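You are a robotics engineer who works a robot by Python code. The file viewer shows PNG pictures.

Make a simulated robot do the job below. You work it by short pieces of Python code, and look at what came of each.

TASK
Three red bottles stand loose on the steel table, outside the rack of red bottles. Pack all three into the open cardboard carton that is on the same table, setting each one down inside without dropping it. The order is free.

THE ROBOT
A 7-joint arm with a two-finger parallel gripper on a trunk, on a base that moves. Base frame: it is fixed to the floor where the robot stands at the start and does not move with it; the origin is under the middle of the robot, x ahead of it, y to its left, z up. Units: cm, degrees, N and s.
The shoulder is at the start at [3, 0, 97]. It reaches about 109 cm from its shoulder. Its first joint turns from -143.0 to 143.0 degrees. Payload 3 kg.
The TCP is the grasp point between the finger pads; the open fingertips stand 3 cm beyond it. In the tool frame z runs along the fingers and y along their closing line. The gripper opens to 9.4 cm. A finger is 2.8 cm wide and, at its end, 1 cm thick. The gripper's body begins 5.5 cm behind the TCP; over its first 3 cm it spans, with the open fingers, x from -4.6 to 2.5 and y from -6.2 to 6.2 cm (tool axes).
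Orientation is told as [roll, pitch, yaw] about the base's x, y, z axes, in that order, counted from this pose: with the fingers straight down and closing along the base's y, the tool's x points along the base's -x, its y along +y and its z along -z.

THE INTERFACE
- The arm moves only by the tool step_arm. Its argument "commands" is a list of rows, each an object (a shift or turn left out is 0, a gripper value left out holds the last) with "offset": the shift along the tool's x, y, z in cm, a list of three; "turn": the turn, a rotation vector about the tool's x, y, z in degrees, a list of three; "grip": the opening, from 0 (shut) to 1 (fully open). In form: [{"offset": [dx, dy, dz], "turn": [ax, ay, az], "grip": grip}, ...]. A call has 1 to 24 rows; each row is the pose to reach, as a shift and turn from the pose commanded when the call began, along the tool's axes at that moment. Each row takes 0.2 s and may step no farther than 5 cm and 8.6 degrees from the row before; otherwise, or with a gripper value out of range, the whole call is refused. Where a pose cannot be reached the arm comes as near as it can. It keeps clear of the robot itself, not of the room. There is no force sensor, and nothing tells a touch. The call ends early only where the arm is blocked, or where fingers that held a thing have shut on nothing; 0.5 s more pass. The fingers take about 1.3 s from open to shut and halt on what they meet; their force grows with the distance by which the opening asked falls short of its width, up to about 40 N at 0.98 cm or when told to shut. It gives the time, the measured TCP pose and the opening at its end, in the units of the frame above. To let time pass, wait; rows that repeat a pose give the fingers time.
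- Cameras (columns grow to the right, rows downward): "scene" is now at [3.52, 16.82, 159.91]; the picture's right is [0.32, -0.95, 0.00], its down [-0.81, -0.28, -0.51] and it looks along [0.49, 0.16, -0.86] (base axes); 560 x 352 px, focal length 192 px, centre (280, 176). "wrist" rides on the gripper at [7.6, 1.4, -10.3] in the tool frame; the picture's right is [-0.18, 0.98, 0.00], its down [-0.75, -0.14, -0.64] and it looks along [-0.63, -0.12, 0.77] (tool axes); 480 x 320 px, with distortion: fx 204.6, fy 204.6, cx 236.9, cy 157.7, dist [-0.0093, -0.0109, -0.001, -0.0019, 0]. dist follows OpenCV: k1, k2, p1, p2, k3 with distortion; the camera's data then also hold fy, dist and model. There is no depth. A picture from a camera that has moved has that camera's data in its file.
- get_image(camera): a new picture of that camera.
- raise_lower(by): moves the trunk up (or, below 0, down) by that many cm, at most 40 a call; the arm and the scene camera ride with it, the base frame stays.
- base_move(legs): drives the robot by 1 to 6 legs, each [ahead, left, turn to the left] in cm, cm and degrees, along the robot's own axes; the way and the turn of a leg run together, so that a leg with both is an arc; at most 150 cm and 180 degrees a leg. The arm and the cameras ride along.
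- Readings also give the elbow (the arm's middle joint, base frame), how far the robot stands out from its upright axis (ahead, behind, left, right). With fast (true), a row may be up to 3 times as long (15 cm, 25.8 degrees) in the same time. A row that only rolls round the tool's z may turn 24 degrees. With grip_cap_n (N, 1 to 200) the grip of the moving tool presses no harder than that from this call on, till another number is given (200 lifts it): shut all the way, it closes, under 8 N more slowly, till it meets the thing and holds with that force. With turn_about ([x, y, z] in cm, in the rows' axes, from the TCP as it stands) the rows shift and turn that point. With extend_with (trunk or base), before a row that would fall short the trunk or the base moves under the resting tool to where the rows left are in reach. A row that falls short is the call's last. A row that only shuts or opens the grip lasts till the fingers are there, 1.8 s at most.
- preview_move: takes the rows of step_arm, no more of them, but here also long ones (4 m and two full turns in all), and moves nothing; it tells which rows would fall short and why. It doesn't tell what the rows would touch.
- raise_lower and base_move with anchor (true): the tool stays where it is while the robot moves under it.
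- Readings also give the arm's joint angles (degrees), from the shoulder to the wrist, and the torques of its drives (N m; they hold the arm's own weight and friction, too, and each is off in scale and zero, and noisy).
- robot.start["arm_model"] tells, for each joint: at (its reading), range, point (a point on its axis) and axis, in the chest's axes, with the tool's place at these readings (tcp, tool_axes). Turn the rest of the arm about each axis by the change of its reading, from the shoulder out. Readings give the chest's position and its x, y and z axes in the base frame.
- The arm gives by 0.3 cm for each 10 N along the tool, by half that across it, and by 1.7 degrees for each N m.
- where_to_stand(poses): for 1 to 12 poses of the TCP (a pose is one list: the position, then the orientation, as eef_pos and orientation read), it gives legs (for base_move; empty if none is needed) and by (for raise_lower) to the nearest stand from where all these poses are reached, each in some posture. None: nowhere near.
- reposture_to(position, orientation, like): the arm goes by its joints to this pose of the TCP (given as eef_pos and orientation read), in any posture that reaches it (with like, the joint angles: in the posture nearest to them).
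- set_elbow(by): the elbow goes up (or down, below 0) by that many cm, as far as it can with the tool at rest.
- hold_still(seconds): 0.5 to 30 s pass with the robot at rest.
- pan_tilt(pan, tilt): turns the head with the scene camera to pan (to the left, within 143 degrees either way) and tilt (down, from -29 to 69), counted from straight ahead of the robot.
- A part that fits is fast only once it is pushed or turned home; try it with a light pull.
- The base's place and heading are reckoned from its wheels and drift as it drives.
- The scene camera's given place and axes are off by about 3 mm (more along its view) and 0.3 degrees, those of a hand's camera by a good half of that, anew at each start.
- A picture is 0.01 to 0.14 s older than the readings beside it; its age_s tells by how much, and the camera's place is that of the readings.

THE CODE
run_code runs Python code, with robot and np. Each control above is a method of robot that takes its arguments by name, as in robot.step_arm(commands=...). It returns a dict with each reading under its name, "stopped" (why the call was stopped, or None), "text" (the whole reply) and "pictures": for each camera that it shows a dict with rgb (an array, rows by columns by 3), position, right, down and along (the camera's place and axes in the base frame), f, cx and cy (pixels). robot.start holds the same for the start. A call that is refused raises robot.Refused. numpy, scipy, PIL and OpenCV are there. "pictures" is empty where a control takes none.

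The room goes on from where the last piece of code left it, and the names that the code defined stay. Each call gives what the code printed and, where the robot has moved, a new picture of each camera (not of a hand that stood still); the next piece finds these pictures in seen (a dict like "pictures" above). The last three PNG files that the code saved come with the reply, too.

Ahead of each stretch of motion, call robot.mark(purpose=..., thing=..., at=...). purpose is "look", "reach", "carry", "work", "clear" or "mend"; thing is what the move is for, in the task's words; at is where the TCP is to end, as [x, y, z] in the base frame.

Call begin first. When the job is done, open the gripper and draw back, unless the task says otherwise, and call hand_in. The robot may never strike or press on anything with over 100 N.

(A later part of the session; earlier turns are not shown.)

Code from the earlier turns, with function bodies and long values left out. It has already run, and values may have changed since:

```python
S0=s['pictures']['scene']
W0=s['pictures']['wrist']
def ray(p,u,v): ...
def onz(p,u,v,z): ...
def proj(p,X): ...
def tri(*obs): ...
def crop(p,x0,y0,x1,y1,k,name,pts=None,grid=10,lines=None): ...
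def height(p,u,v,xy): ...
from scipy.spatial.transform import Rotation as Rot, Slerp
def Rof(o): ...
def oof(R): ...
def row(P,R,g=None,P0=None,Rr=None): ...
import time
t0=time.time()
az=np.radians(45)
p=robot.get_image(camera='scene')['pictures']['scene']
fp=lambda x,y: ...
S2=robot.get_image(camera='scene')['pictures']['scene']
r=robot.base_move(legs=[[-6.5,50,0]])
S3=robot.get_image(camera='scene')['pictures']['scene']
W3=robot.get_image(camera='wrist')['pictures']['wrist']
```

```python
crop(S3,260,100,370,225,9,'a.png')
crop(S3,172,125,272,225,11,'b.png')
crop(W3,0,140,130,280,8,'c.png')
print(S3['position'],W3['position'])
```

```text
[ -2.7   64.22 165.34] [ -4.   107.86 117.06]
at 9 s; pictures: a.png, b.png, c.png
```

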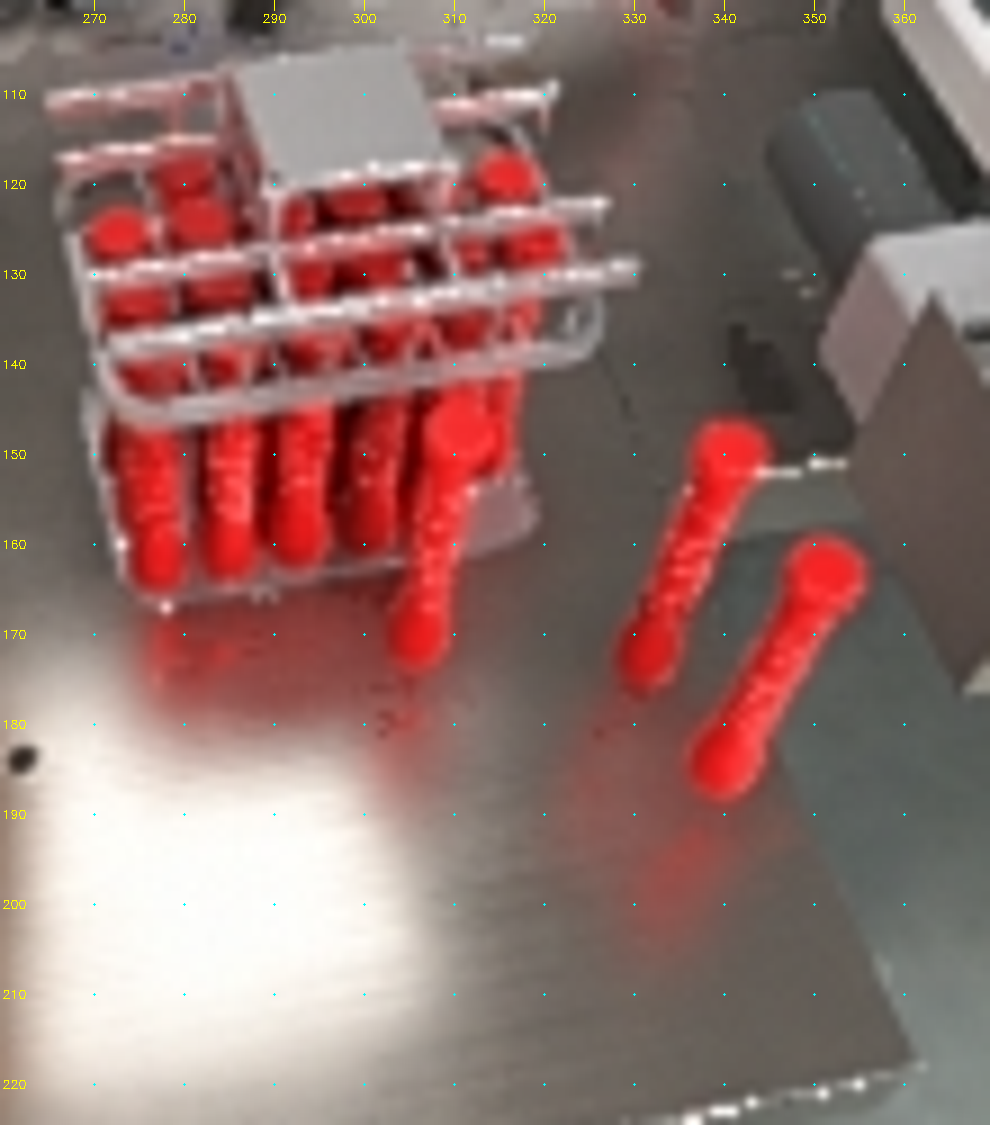

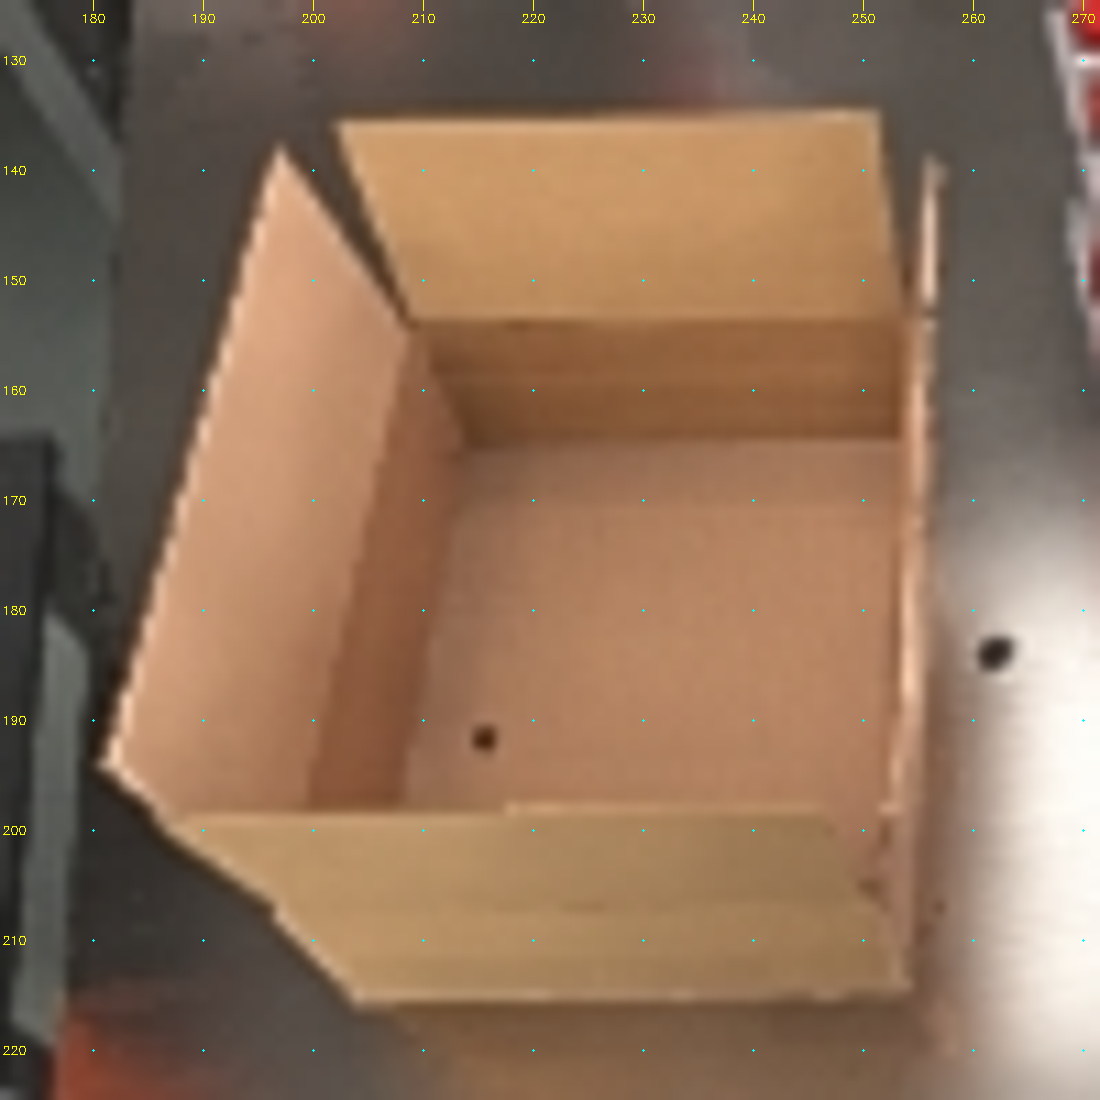

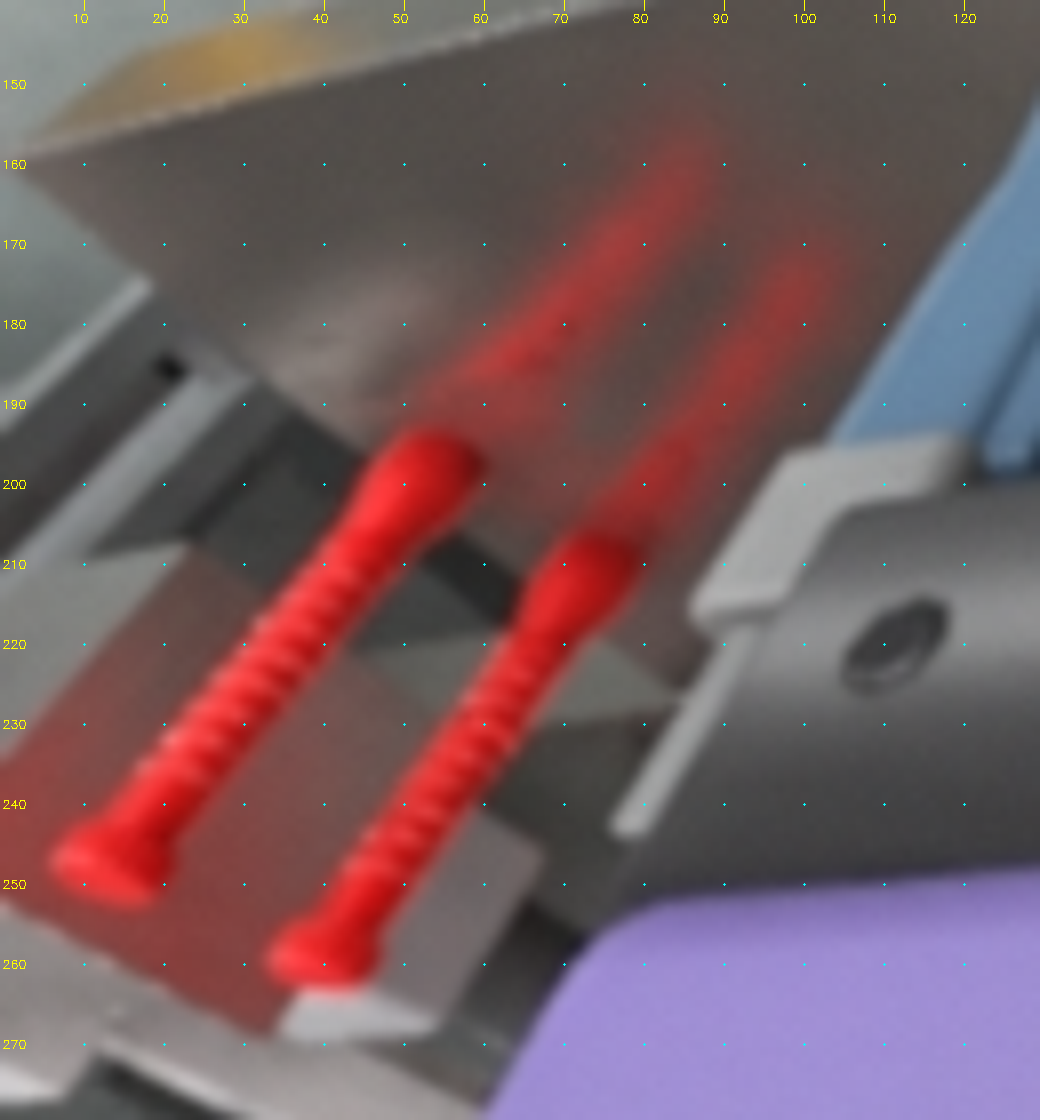

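```python
print('A top',tri((S3,351.3,163),(W3,13,248.5)),tri((S3,351.3,163),(S0,305.3,176.7)))
print('B top',tri((S3,340.7,149.5),(W3,39.5,260)),tri((S3,340.7,149.5),(S0,305.2,159.2)))
print('C top',tri((S3,310.8,147),(S0,276.2,145.3)))
print('A foot',tri((S3,339.8,185.3),(W3,54,197)),tri((S3,339.8,185.3),(S0,300.6,198)))
print('B foot',tri((S3,331.2,173.5),(W3,74.5,209)),tri((S3,331.2,173.5),(S0,300.3,182.3)))
print('C foot',tri((S3,305.8,171.3),(S0,276.5,170)))
print('dot',tri((S3,262,183.9),(S0,229.5,165.2)),tri((S3,262,183.9),(W0,291,178)))
print('dot in',tri((S3,215.5,191.7),(S0,187.7,155.5)))
print('table corner',tri((S3,361.5,218),(W3,0.5,159.7)),tri((S3,361.5,218),(W0,104,131)))
for n,a,b in (('far flap L',(202.2,135.5),(188.7,99.5)),('far flap R',(251.3,134.6),(228.7,113)),('left flap far',(197,137.7),(183.3,99.5)),('left flap near',(180.5,194),(137.5,141)),
   ('right flap far',(256.3,138.8),(231.3,117)),('right flap near',(252.5,198),(190.5,164.5)),('near flap L',(185.5,198.7),(138,146)),('near flap R',(246,197.8),(183.3,166)),
   ('FL floor',(214,165),(201.5,133.5)),('FL rim',(209,154),(195.5,120.5)),('NL bot',(204,215.6),(166,171.5)),('NR bot',(254.3,215),(205,189)),
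   ('rail L',(271,138.5),(242,122)),('rail R',(330,129),(305,134)),('plate NL',(290,120.5),(265,110.5)),('plate NR',(310,117.8),(288,113.5)),('hoop L',(272,145),(245.5,132)),('hoop R',(325,138.5),(303,141))):
    print(n,tri((S3,*a),(S0,*b)))
```

```text
A top (array([49.45, 19.44, 85.02]), [0.4, 0.4]) (array([49.35, 19.87, 85.62]), [0.12, 0.12])
B top (array([58.82, 22.06, 84.92]), [0.52, 0.52]) (array([58.96, 22.42, 85.32]), [0.1, 0.1])
C top (array([62.2 , 38.24, 85.96]), [0.17, 0.17])
A foot (array([49.05, 19.4 , 62.26]), [0.36, 0.36]) (array([49.07, 19.77, 62.93]), [0.01, 0.01])
B foot (array([58.28, 22.17, 62.03]), [0.36, 0.36]) (array([58.39, 22.56, 62.86]), [0.19, 0.19])
C foot (array([61.9 , 38.33, 63.12]), [0.1, 0.1])
dot (array([56.48, 66.85, 62.62]), [0.08, 0.08]) (array([58.18, 66.74, 59.98]), [0.2, 0.2])
dot in (array([54.53, 94.79, 63.04]), [0.14, 0.14])
table corner (array([27.49, 13.27, 61.45]), [0.3, 0.3]) (array([27.78, 12.85, 60.74]), [0.25, 0.25])
far flap L (array([75.74, 95.64, 88.65]), [0.13, 0.13])
far flap R (array([73.24, 69.31, 88.36]), [0.1, 0.1])
left flap far (array([74.4 , 98.22, 88.86]), [0.03, 0.03])
left flap near (array([ 41.21, 102.64,  88.23]), [0.23, 0.23])
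right flap far (array([70.94, 66.86, 87.73]), [0.29, 0.29])
right flap near (array([36.83, 71.15, 86.91]), [0.87, 0.87])
near flap L (array([ 38.58, 100.13,  88.31]), [0.16, 0.16])
near flap R (array([36.02, 73.92, 87.25]), [0.15, 0.15])
FL floor (array([74.15, 96.52, 62.91]), [0.43, 0.43])
FL rim (array([74.06, 96.18, 74.55]), [0.32, 0.32])
NL bot (array([ 40.17, 100.5 ,  63.02]), [0.24, 0.24])
NR bot (array([37.31, 72.88, 62.28]), [0.01, 0.01])
rail L (array([68.26, 59.03, 89.32]), [0.02, 0.02])
rail R (array([70.59, 26.09, 89.57]), [0.08, 0.08])
plate NL (array([73.99, 48.11, 95.18]), [0.07, 0.07])
plate NR (array([75.95, 36.84, 94.44]), [0.26, 0.26])
hoop L (array([69.15, 58.53, 82.17]), [0.55, 0.55])
hoop R (array([72.2 , 26.83, 81.43]), [0.59, 0.59])
at 9 s; pictures: none, as the robot has not moved
```

```python
last=r
def cur(): return np.array(last['eef_pos'],float),Rof(last['orientation'])
def rounded(W,rad):
    W=[np.array(w,float) for w in W]; pts=[W[0]]
    if np.isscalar(rad): rad=[rad]*(len(W)-2)
    for i in range(1,len(W)-1):
        a,b,c=W[i-1],W[i],W[i+1]; la=np.linalg.norm(a-b); lc=np.linalg.norm(c-b)
        ri=rad[i-1]; ra,rc=(ri,ri) if np.isscalar(ri) else ri
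        p=b+(a-b)/la*min(ra,la*(1 if i==1 else .5)); q=b+(c-b)/lc*min(rc,lc*(1 if i==len(W)-2 else .5))
        for t in np.linspace(0,1,30): pts.append((1-t)**2*p+2*t*(1-t)*b+t*t*q)
    pts.append(W[-1]); return np.array(pts)
def timed(pts,vmax=4.8,a0=1.6,a1=1.2):
    sl=np.r_[0,np.cumsum(np.linalg.norm(np.diff(pts,axis=0),axis=1))]; L=sl[-1]
    for n in range(1,200):
        i=np.arange(n); v=np.minimum(vmax,np.minimum(a0*(i+1),a1*(n-i-.4)))
        if v.sum()>=L: break
    ss=np.cumsum(v)*L/v.sum()
    return np.stack([np.interp(ss,sl,pts[:,k]) for k in range(3)],1),ss/L
def plan(W,ori,rad=10,g=None,g0=None,fr=(0,1),**kw):
    P0,Rr=cur(); P,f=timed(rounded([P0]+list(W),rad),**kw)
    sl=Slerp([0,1],Rot.from_matrix([Rr,Rof(ori)]))
    rows=[]
    for p,t in zip(P,f):
        tt=float(np.clip((t-fr[0])/(fr[1]-fr[0]),0,1))
        rows.append(row(p,sl(tt).as_matrix(),g,P0,Rr))
    return rows,P
def go(rows,**kw):
    global last
    last=robot.step_arm(commands=rows,**kw)
    print(last['text'],'| stopped:',last['stopped']); return last
def snap():
    return robot.get_image(camera='scene')['pictures']['scene'],robot.get_image(camera='wrist')['pictures']['wrist']
rows,P=plan([[44,80,106],[49.3,19.6,95]],[0,0,0],rad=100,a1=1.5)
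print(len(rows));print(np.c_[P,np.hypot(P[:,0]+3.6,P[:,1]-50.5)])
print(robot.preview_move(commands=rows[:24])['text'])
P0,Rr=cur()
for W in ([[49.3,19.6,83],[49.3,19.6,100],[50,45,113],[58.4,80,113],[58.4,80,83]],[[58.7,22.3,95],[58.7,22.3,83],[58,22.3,100],[54,45,113],[50,90,113],[50,90,83]],[[62.2,38.3,97],[62.2,38.3,83],[61,38.3,100],[54,50,113],[48,81,113],[48,81,83]]):
    print(robot.preview_move(commands=[row(w,Rof([0,0,0]),None,P0,Rr) for w in [[35,75,104],[49.3,19.6,95]]+W])['text'])
```

```text
24
[[  4.95 105.51 106.68  55.67]
 [  7.56 103.68 106.61  54.34]
 [ 11.34 100.79 106.46  52.46]
 [ 14.96  97.69 106.26  50.71]
 [ 18.42  94.43 106.01  49.14]
 [ 21.7   90.98 105.7   47.73]
 [ 24.79  87.37 105.34  46.53]
 [ 27.69  83.61 104.93  45.56]
 [ 30.39  79.7  104.48  44.81]
 [ 32.9   75.68 103.98  44.35]
 [ 35.2   71.54 103.43  44.14]
 [ 37.32  67.31 102.85  44.23]
 [ 39.23  62.98 102.23  44.61]
 [ 40.96  58.59 101.57  45.29]
 [ 42.52  54.14 100.89  46.27]
 [ 43.9   49.63 100.17  47.51]
 [ 45.12  45.08  99.43  49.02]
 [ 46.19  40.5   98.67  50.79]
 [ 47.12  35.89  97.88  52.78]
 [ 47.9   31.25  97.08  54.98]
 [ 48.54  26.6   96.26  57.36]
 [ 48.98  22.81  95.58  59.43]
 [ 49.21  20.48  95.16  60.75]
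 [ 49.3   19.6   95.    61.26]]
every row is in reach
every row is in reach
every row is in reach
every row is in reach
at 9 s; pictures: scene, wrist
```

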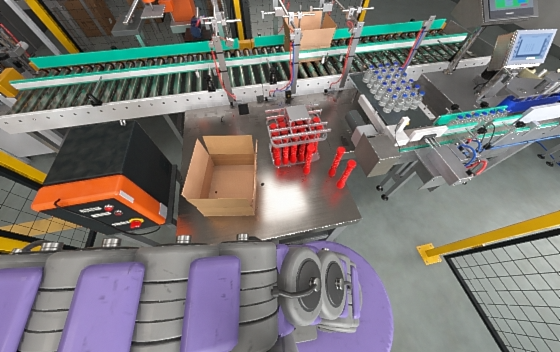

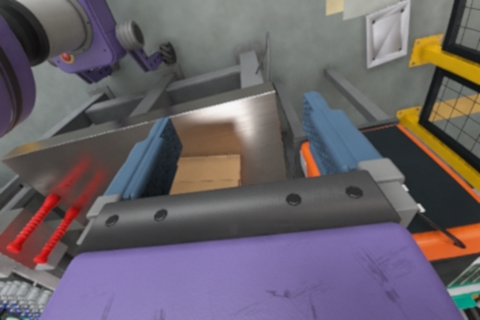

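```python
robot.mark(purpose="reach",thing="first loose red bottle",at=[49.3,19.6,83.5])
go(rows)
S4,W4=snap()
def circ(c,rad,n=24): return [[c[0]+rad*np.cos(t),c[1]+rad*np.sin(t),c[2]] for t in np.linspace(0,2*np.pi,n+1)]
crop(W4,150,20,330,200,6,'a.png',lines=[circ([49.3,19.6,85],2.1),circ([49.3,19.6,62],2.1),circ([58.7,22.3,85],2.1),circ([58.7,22.3,62],2.1)])
```

```text
time_s: 15.1
eef_pos: [49.41, 19.53, 94.9]
orientation: [-0.1, 0.0, 0.2]
gripper_width: 9.39
joint angles: [-1.7, 19.2, 24.8, 12.2, -26.7, 22.0, -31.6]
joint torques: [-0.09, -13.23, -7.37, -4.3, 0.08, 0.08, -0.09]
elbow: [32.86, 29.84, 131.07]
joints allow a turn about the tool's z of: [210.0, -140.0]
trunk travel left (down, up): [-11.5, 27.5]
robot x, y, heading: [-6.61, 50.13, 0.0]
stands out: [62.6, 27.9, 26.6, 37.6]
chest position: [-6.23, 50.23, 110.62]
chest axes: [[1.0, 0.0035, -0.0027], [-0.0035, 1.0, 0.0013], [0.0027, -0.0013, 1.0]]
head pan, tilt: [-8.0, 58.0] | stopped: None
at 15 s; pictures: scene, wrist, a.png
```

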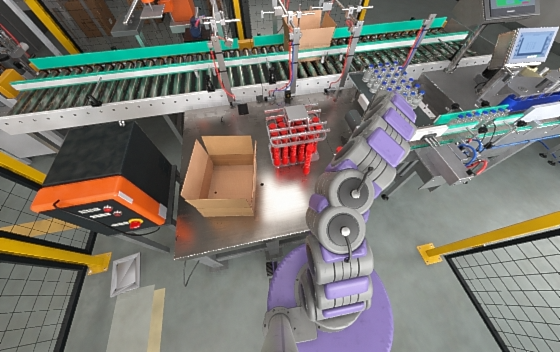

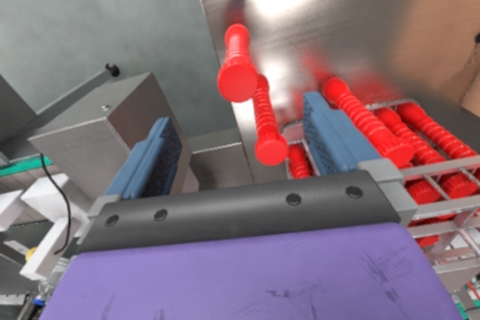

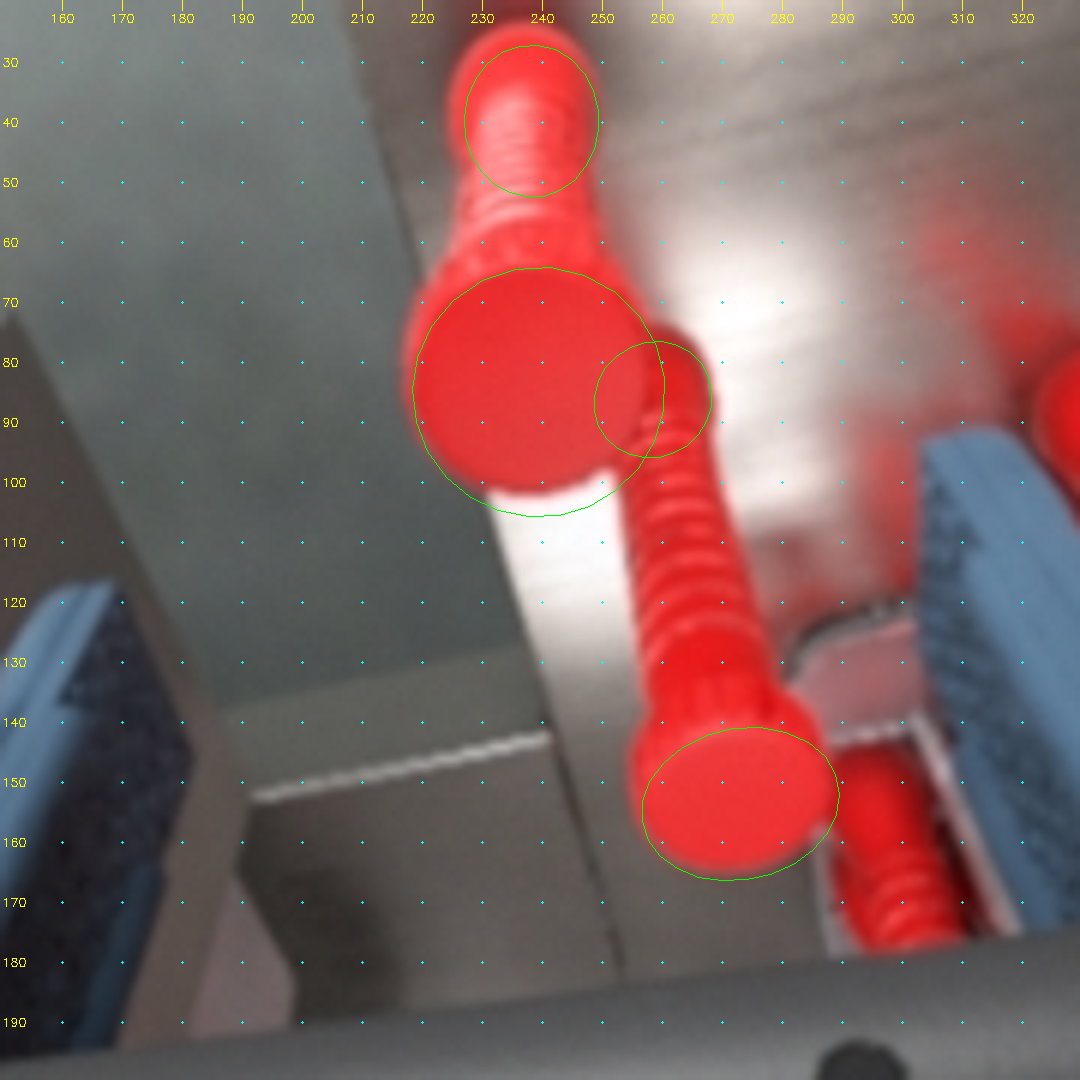

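```python
print(tri((W4,238,83),(S3,351.3,163),(W3,13,248.5)),onz(W4,238,83,85),onz(W4,236.5,35.5,62))
print(tri((W4,271.7,152.7),(S3,340.7,149.5),(W3,39.5,260)),onz(W4,271.7,152.7,85),onz(W4,258,84,62))
print(tri((W4,401,156),(S3,310.8,147)),onz(W4,401,156,85),onz(W4,333,87,62))
crop(W4,300,50,480,230,6,'a.png',lines=[circ([62,38.3,85],2.0),circ([62,38.3,62],2.1)])
```

```text
(array([49.2 , 19.58, 85.12]), [0.27, 0.54, 0.28]) [48.96 19.53 85.  ] [48.5  19.45 62.  ]
(array([58.67, 22.17, 84.95]), [0.16, 0.59, 0.46]) [58.43 22.17 85.  ] [58.16 22.29 62.  ]
(array([61.91, 38.32, 85.81]), [0.49, 0.49]) [62.04 38.81 85.  ] [61.65 38.13 62.  ]
at 15 s; pictures: a.png
```

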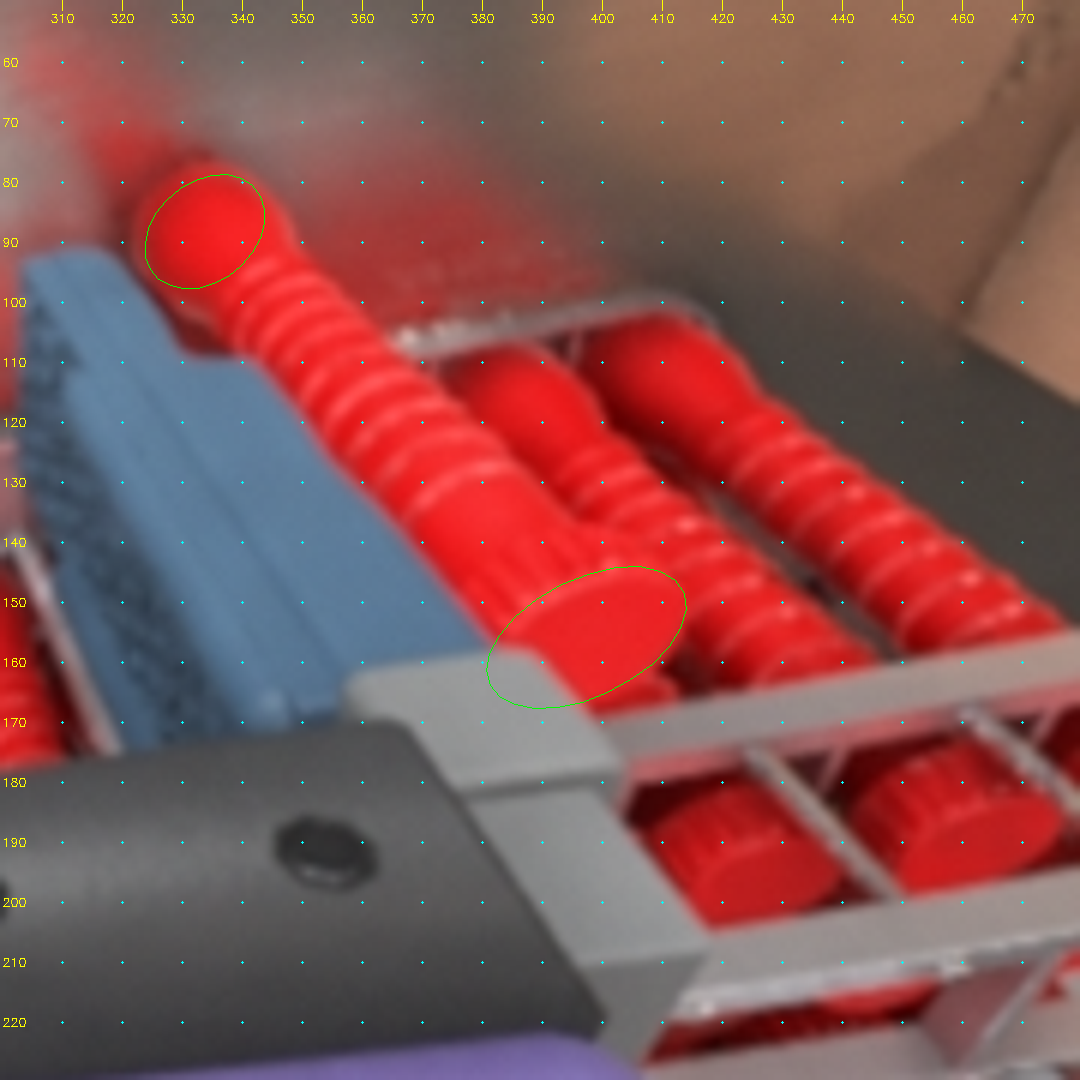

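```python
robot.mark(purpose="reach",thing="first loose red bottle",at=[48.9,19.5,83.7])
rows,P=plan([[48.9,19.5,83.7]],[0,0,0],g=0.72,vmax=3,a0=1.3,a1=1.0)
go(rows,grip_cap_n=25)
S5,W5=snap()
crop(W5,150,50,330,200,6,'a.png',lines=[circ([48.9,19.5,85],1.9),circ([48.9,19.5,62],2.1)])
```

```text
time_s: 16.8
eef_pos: [48.98, 19.56, 83.76]
orientation: [0.4, 0.3, -0.2]
gripper_width: 6.69
joint angles: [-1.0, 23.8, 24.5, 12.3, -16.9, 18.3, -36.2]
joint torques: [0.39, -14.62, -4.58, -4.04, -0.04, 0.03, -0.04]
elbow: [35.23, 29.46, 123.04]
joints allow a turn about the tool's z of: [220.0, -140.0]
trunk travel left (down, up): [-11.5, 27.5]
robot x, y, heading: [-6.61, 50.13, 0.0]
stands out: [62.2, 27.9, 26.6, 37.7]
chest position: [-6.22, 50.23, 110.62]
chest axes: [[1.0, 0.0035, -0.0028], [-0.0035, 1.0, 0.0013], [0.0028, -0.0013, 1.0]]
head pan, tilt: [-8.0, 58.0] | stopped: None
at 17 s; pictures: scene, wrist, a.png
```

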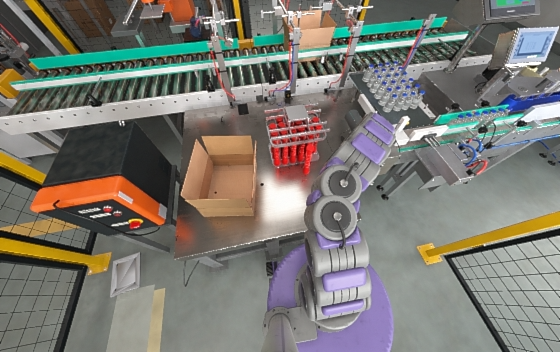

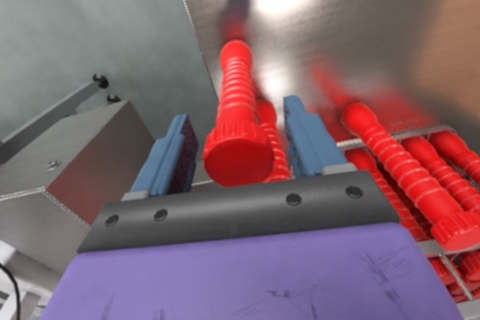

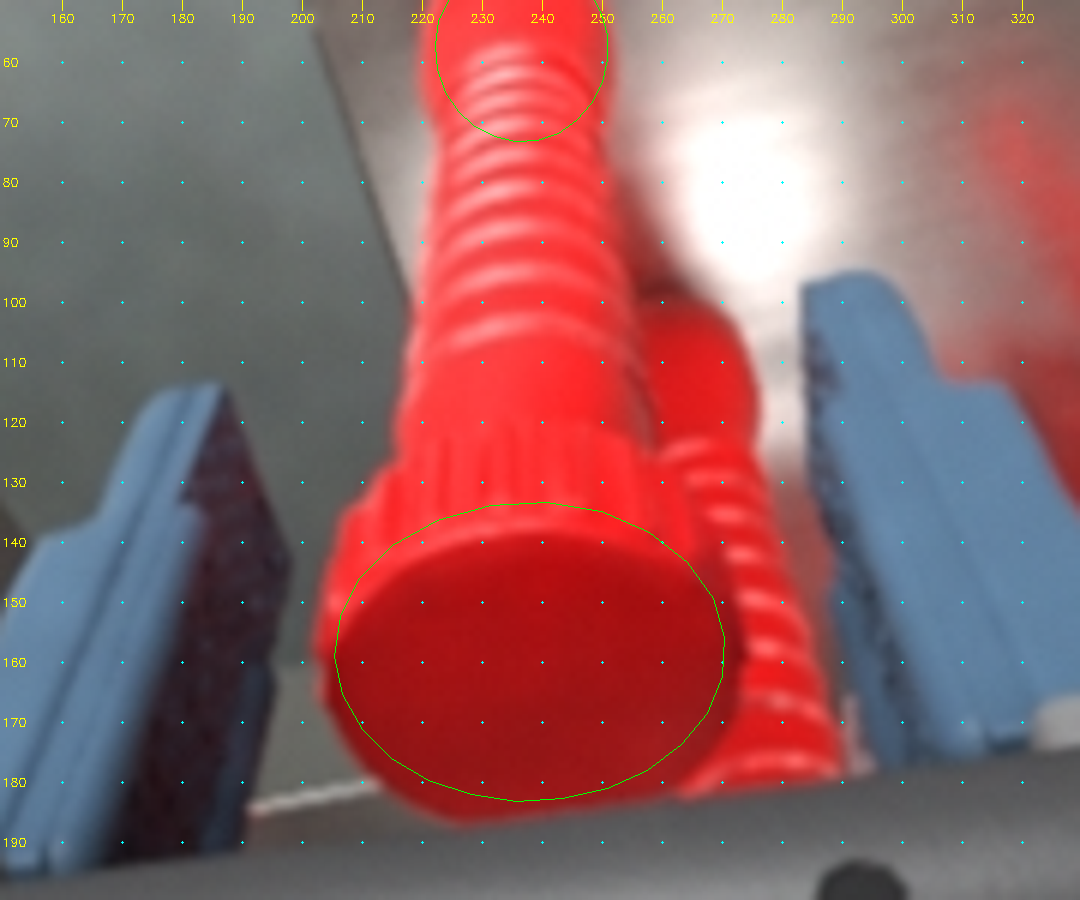

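```python
print(tri((W4,238,84),(W5,238.5,166)))
go([{'grip':0}],grip_cap_n=25)
GA=cur()
S6,W6=snap()
crop(W6,150,20,330,200,6,'a.png')
```

```text
(array([48.88, 19.54, 85.51]), [0.0, 0.0])
time_s: 18.4
eef_pos: [48.93, 19.53, 83.75]
orientation: [0.2, 0.1, -0.2]
gripper_width: 3.78
joint angles: [-1.0, 23.8, 24.6, 12.4, -17.2, 18.2, -36.1]
joint torques: [-0.41, -14.45, -4.49, -4.73, -0.01, -0.03, -0.02]
elbow: [35.0, 29.73, 122.84]
joints allow a turn about the tool's z of: [220.0, -140.0]
trunk travel left (down, up): [-11.5, 27.5]
robot x, y, heading: [-6.61, 50.13, 0.0]
stands out: [62.1, 27.9, 26.6, 37.7]
chest position: [-6.22, 50.23, 110.62]
chest axes: [[1.0, 0.0035, -0.0028], [-0.0035, 1.0, 0.0012], [0.0028, -0.0012, 1.0]]
head pan, tilt: [-8.0, 58.0] | stopped: None
at 18 s; pictures: scene, wrist, a.png
```

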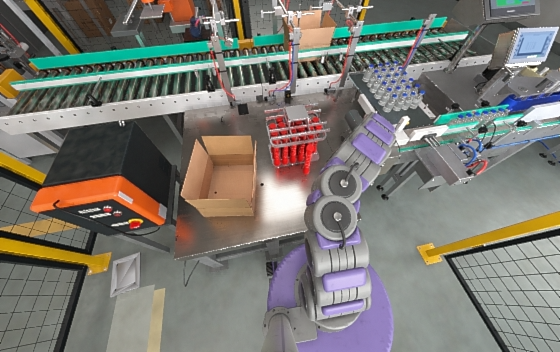

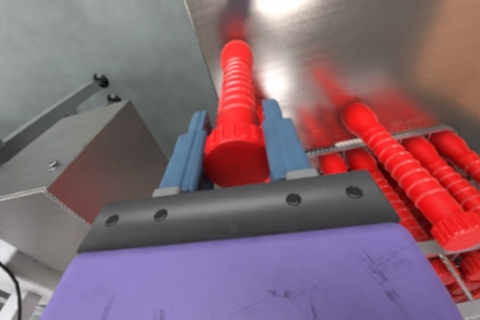

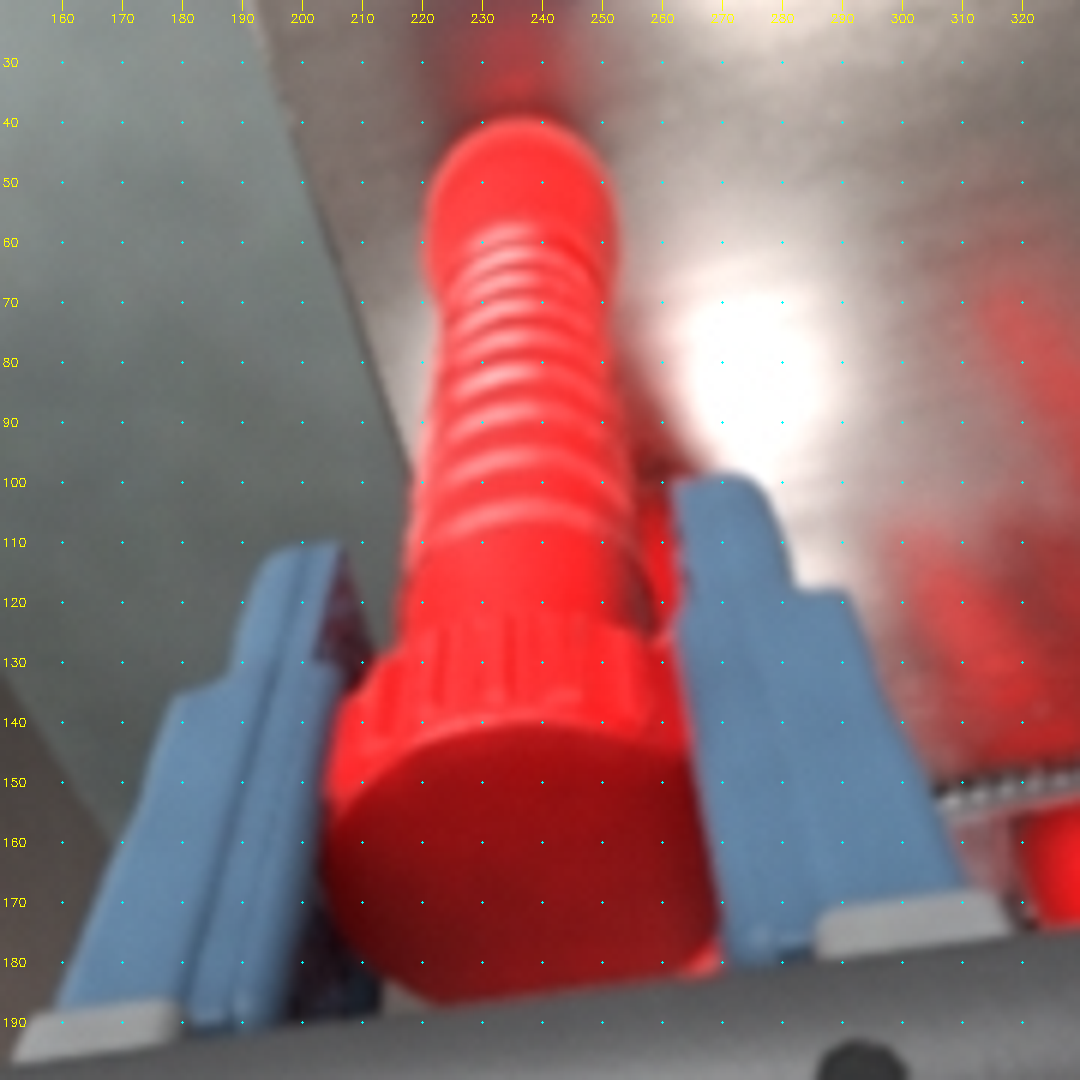

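```python
def bez(C,n=80):
    C=np.array(C,float); from math import comb
    k=len(C)-1; t=np.linspace(0,1,n)[:,None]
    return sum(comb(k,i)*t**i*(1-t)**(k-i)*C[i] for i in range(k+1))
def plan_pts(pts,ori,g=None,fr=(0,1),**kw):
    P0,Rr=cur(); P,f=timed(np.vstack([[P0],pts]),**kw)
    sl=Slerp([0,1],Rot.from_matrix([Rr,Rof(ori)]))
    return [row(p,sl(float(np.clip((t-fr[0])/(fr[1]-fr[0]),0,1))).as_matrix(),g,P0,Rr) for p,t in zip(P,f)],P
def show(P): print(len(P));print(np.c_[P,np.hypot(P[:,0]+3.4,P[:,1]-50.2)])
P0,_=cur()
apex=np.array([55,68,114.5]); T=np.array([59.8,81,88.])
pts=np.vstack([bez([P0,P0+[0,0,20],apex-[4,28,0],apex]),bez([apex,apex+[1.6,11,0],[59.8,81,110],[59.8,81,96]]),[T]])
rows,P=plan_pts(pts,[0.2,0.1,-6],fr=(0.1,0.8),vmax=4.9,a0=1.5,a1=1.5)
show(P);print(robot.preview_move(commands=rows[:24])['text'])
```

```text
24
[[ 48.93  19.57  85.18  60.64]
 [ 48.96  19.86  88.03  60.52]
 [ 49.07  20.89  92.19  60.1 ]
 [ 49.28  22.83  96.44  59.36]
 [ 49.58  25.54 100.23  58.43]
 [ 49.95  28.86 103.5   57.46]
 [ 50.39  32.63 106.23  56.59]
 [ 50.88  36.7  108.47  55.93]
 [ 51.4   40.98 110.28  55.57]
 [ 51.95  45.41 111.7   55.56]
 [ 52.53  49.92 112.79  55.93]
 [ 53.13  54.49 113.58  56.7 ]
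 [ 53.76  59.09 114.11  57.84]
 [ 54.39  63.72 114.41  59.35]
 [ 55.05  68.35 114.5   61.2 ]
 [ 55.94  72.91 114.07  63.54]
 [ 57.24  77.   112.3   66.3 ]
 [ 58.54  79.55 108.67  68.54]
 [ 59.35  80.6  104.2   69.73]
 [ 59.73  80.95  99.55  70.22]
 [ 59.8   81.    94.87  70.31]
 [ 59.8   81.    91.15  70.31]
 [ 59.8   81.    88.86  70.31]
 [ 59.8   81.    88.    70.31]]
every row is in reach
at 18 s; pictures: scene, wrist
```

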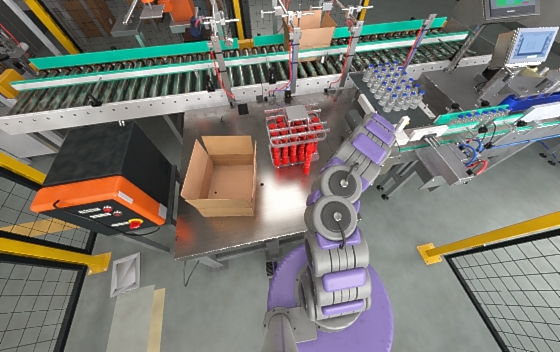

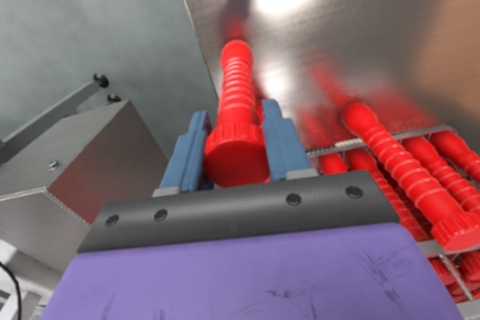

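```python
robot.mark(purpose="carry",thing="first loose red bottle into the carton",at=[59.8,81,84.0])
go(rows)
S7,W7=snap()
crop(W7,0,0,480,200,3,'a.png',grid=20)
crop(S7,172,125,272,225,9,'b.png')
```

```text
time_s: 24.3
eef_pos: [59.63, 81.29, 88.29]
orientation: [0.0, 0.2, -5.7]
gripper_width: 3.78
joint angles: [-37.8, 28.2, 8.5, 4.5, -1.4, 25.8, 27.3]
joint torques: [0.26, -19.05, -2.15, -5.52, 0.15, 0.05, -0.11]
elbow: [39.92, 73.3, 121.23]
joints allow a turn about the tool's z of: [150.0, -210.0]
trunk travel left (down, up): [-11.5, 27.5]
robot x, y, heading: [-6.61, 50.13, 0.0]
stands out: [73.0, 28.0, 36.6, 26.5]
chest position: [-6.13, 50.64, 110.67]
chest axes: [[1.0, 0.0034, -0.0031], [-0.0034, 1.0, -0.0028], [0.0031, 0.0028, 1.0]]
head pan, tilt: [-8.0, 58.0] | stopped: None
at 24 s; pictures: scene, wrist, a.png, b.png
```

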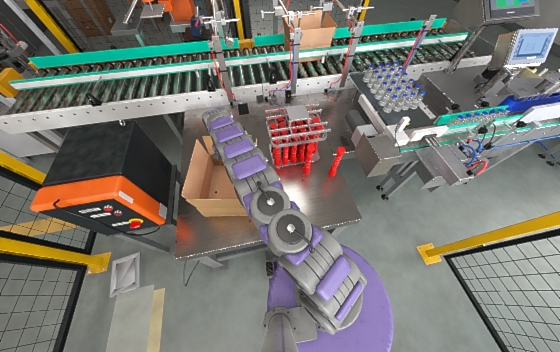

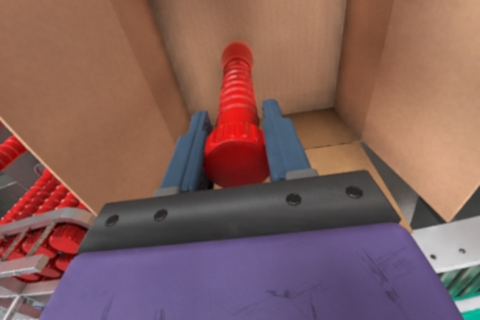

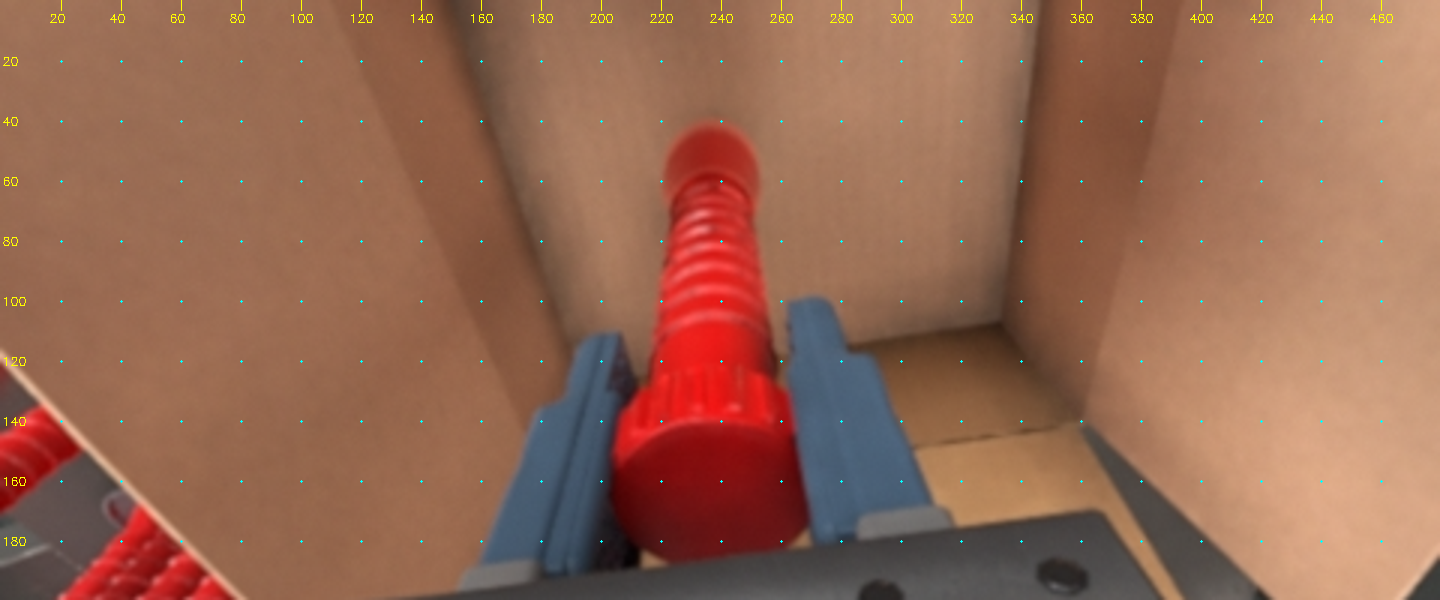

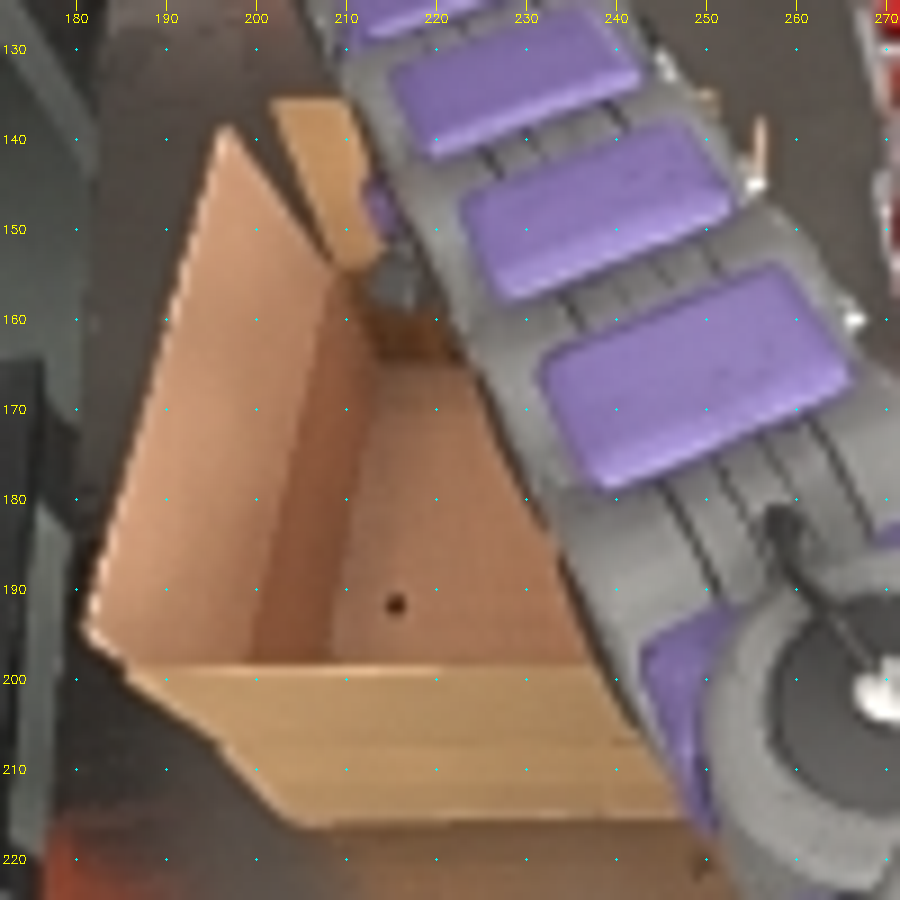

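```python
print('floor corner',tri((W7,333.5,107),(S3,214,165)),onz(W7,333.5,107,62.4))
rows,P=plan([[59.7,81.2,84.2]],[0.2,0.1,-5.7],vmax=1.5,a0=1.0,a1=0.35)
print(len(rows));go(rows)
S8,W8=snap()
crop(W8,150,20,330,200,6,'a.png')
```

```text
floor corner (array([72.44, 95.43, 65.64]), [0.33, 0.33]) [74.24 96.24 62.4 ]
6
time_s: 25.8
eef_pos: [59.78, 80.93, 84.28]
orientation: [0.7, -0.2, -5.8]
gripper_width: 3.78
joint angles: [-37.3, 29.3, 8.3, 4.7, -0.2, 24.2, 26.7]
joint torques: [0.2, -10.87, -0.96, 1.76, -0.17, 0.81, -0.16]
elbow: [40.27, 72.73, 118.3]
joints allow a turn about the tool's z of: [150.0, -210.0]
trunk travel left (down, up): [-11.5, 27.5]
robot x, y, heading: [-6.6, 50.13, 0.0]
stands out: [72.8, 28.0, 36.1, 26.5]
chest position: [-6.17, 50.63, 110.68]
chest axes: [[1.0, 0.0035, -0.0027], [-0.0035, 1.0, -0.0027], [0.0027, 0.0027, 1.0]]
head pan, tilt: [-8.0, 58.0] | stopped: None
at 26 s; pictures: scene, wrist, a.png
```

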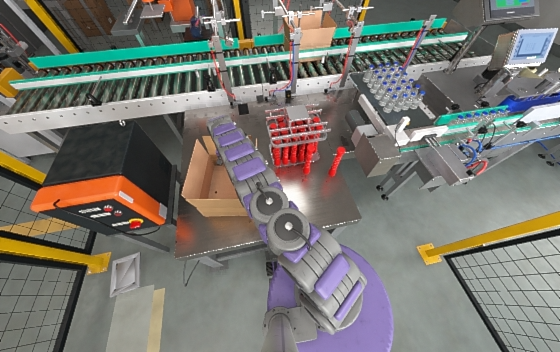

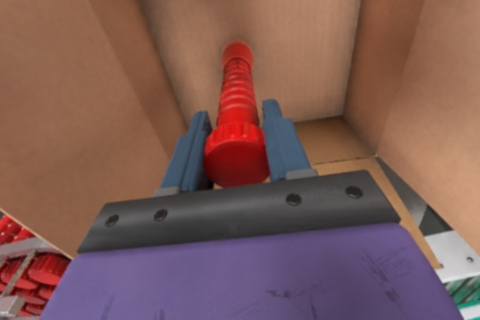

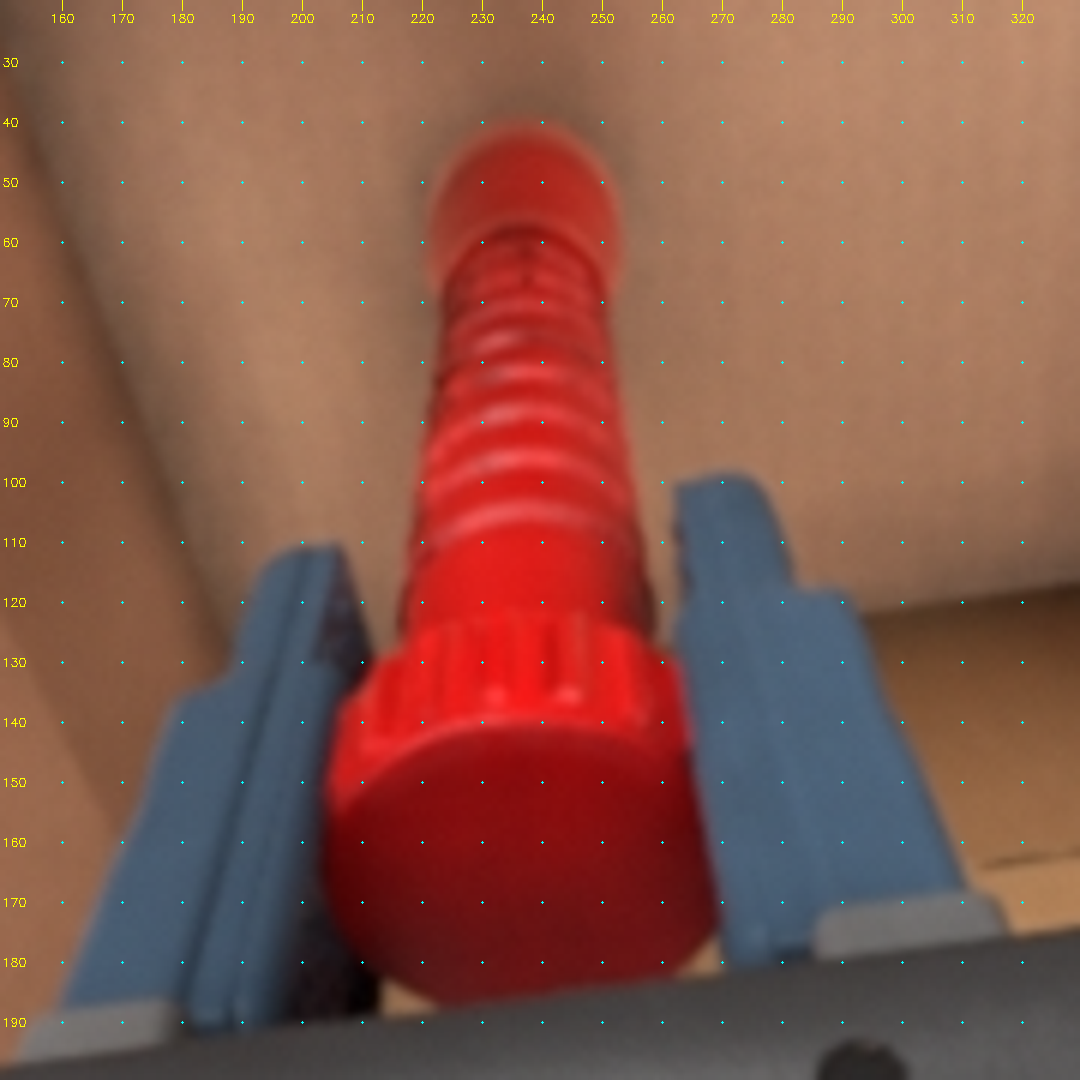

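```python
robot.mark(purpose="clear",thing="first loose red bottle",at=[59.8,81,96])
go([{'grip':0.75}])
S9,W9=snap()
crop(W9,150,20,330,200,5,'a.png')
P0,_=cur()
apex=np.array([56,62,100]); T=np.array([58.35,22.2,94])
pts=np.vstack([[P0+[0,0,5]],bez([P0+[0,0,5],P0+[0,0,14],apex+[0.5,14,0],apex]),bez([apex,apex-[0.5,20,0],T+[-.5,1,6],T])])
rows,P=plan_pts(pts,[0,0,0],fr=(0.15,0.85),vmax=4.8,a0=1.3,a1=1.3)
show(P);print(robot.preview_move(commands=rows[:24])['text'])
```

```text
time_s: 26.5
eef_pos: [59.8, 81.0, 84.08]
orientation: [0.6, -0.2, -5.8]
gripper_width: 7.08
joint angles: [-37.3, 29.4, 8.3, 4.6, -0.1, 24.2, 26.6]
joint torques: [-0.43, -18.16, -1.18, -5.55, -0.01, -0.08, -0.07]
elbow: [40.51, 73.2, 118.56]
joints allow a turn about the tool's z of: [150.0, -210.0]
trunk travel left (down, up): [-11.5, 27.5]
robot x, y, heading: [-6.61, 50.13, 0.0]
stands out: [72.8, 28.0, 36.1, 26.5]
chest position: [-6.15, 50.63, 110.67]
chest axes: [[1.0, 0.0034, -0.003], [-0.0034, 1.0, -0.0028], [0.003, 0.0028, 1.0]]
head pan, tilt: [-8.0, 58.0] | stopped: None
19
[[ 59.8   81.    85.31  70.31]
 [ 59.8   81.    87.78  70.31]
 [ 59.71  80.86  91.48  70.17]
 [ 59.    79.36  95.67  68.88]
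 [ 57.85  75.91  98.32  66.43]
 [ 56.92  71.61  99.45  64.01]
 [ 56.33  67.11  99.89  62.08]
 [ 56.02  62.57 100.    60.69]
 [ 55.94  58.01 100.    59.85]
 [ 55.95  53.45  99.98  59.44]
 [ 56.04  48.89  99.93  59.46]
 [ 56.21  44.34  99.82  59.9 ]
 [ 56.46  39.8   99.62  60.76]
 [ 56.78  35.26  99.28  62.  ]
 [ 57.17  30.76  98.68  63.62]
 [ 57.65  26.48  97.63  65.49]
 [ 58.04  23.65  96.2   66.93]
 [ 58.28  22.41  94.7   67.65]
 [ 58.35  22.2   94.    67.8 ]]
every row is in reach
at 27 s; pictures: scene, wrist, a.png
```

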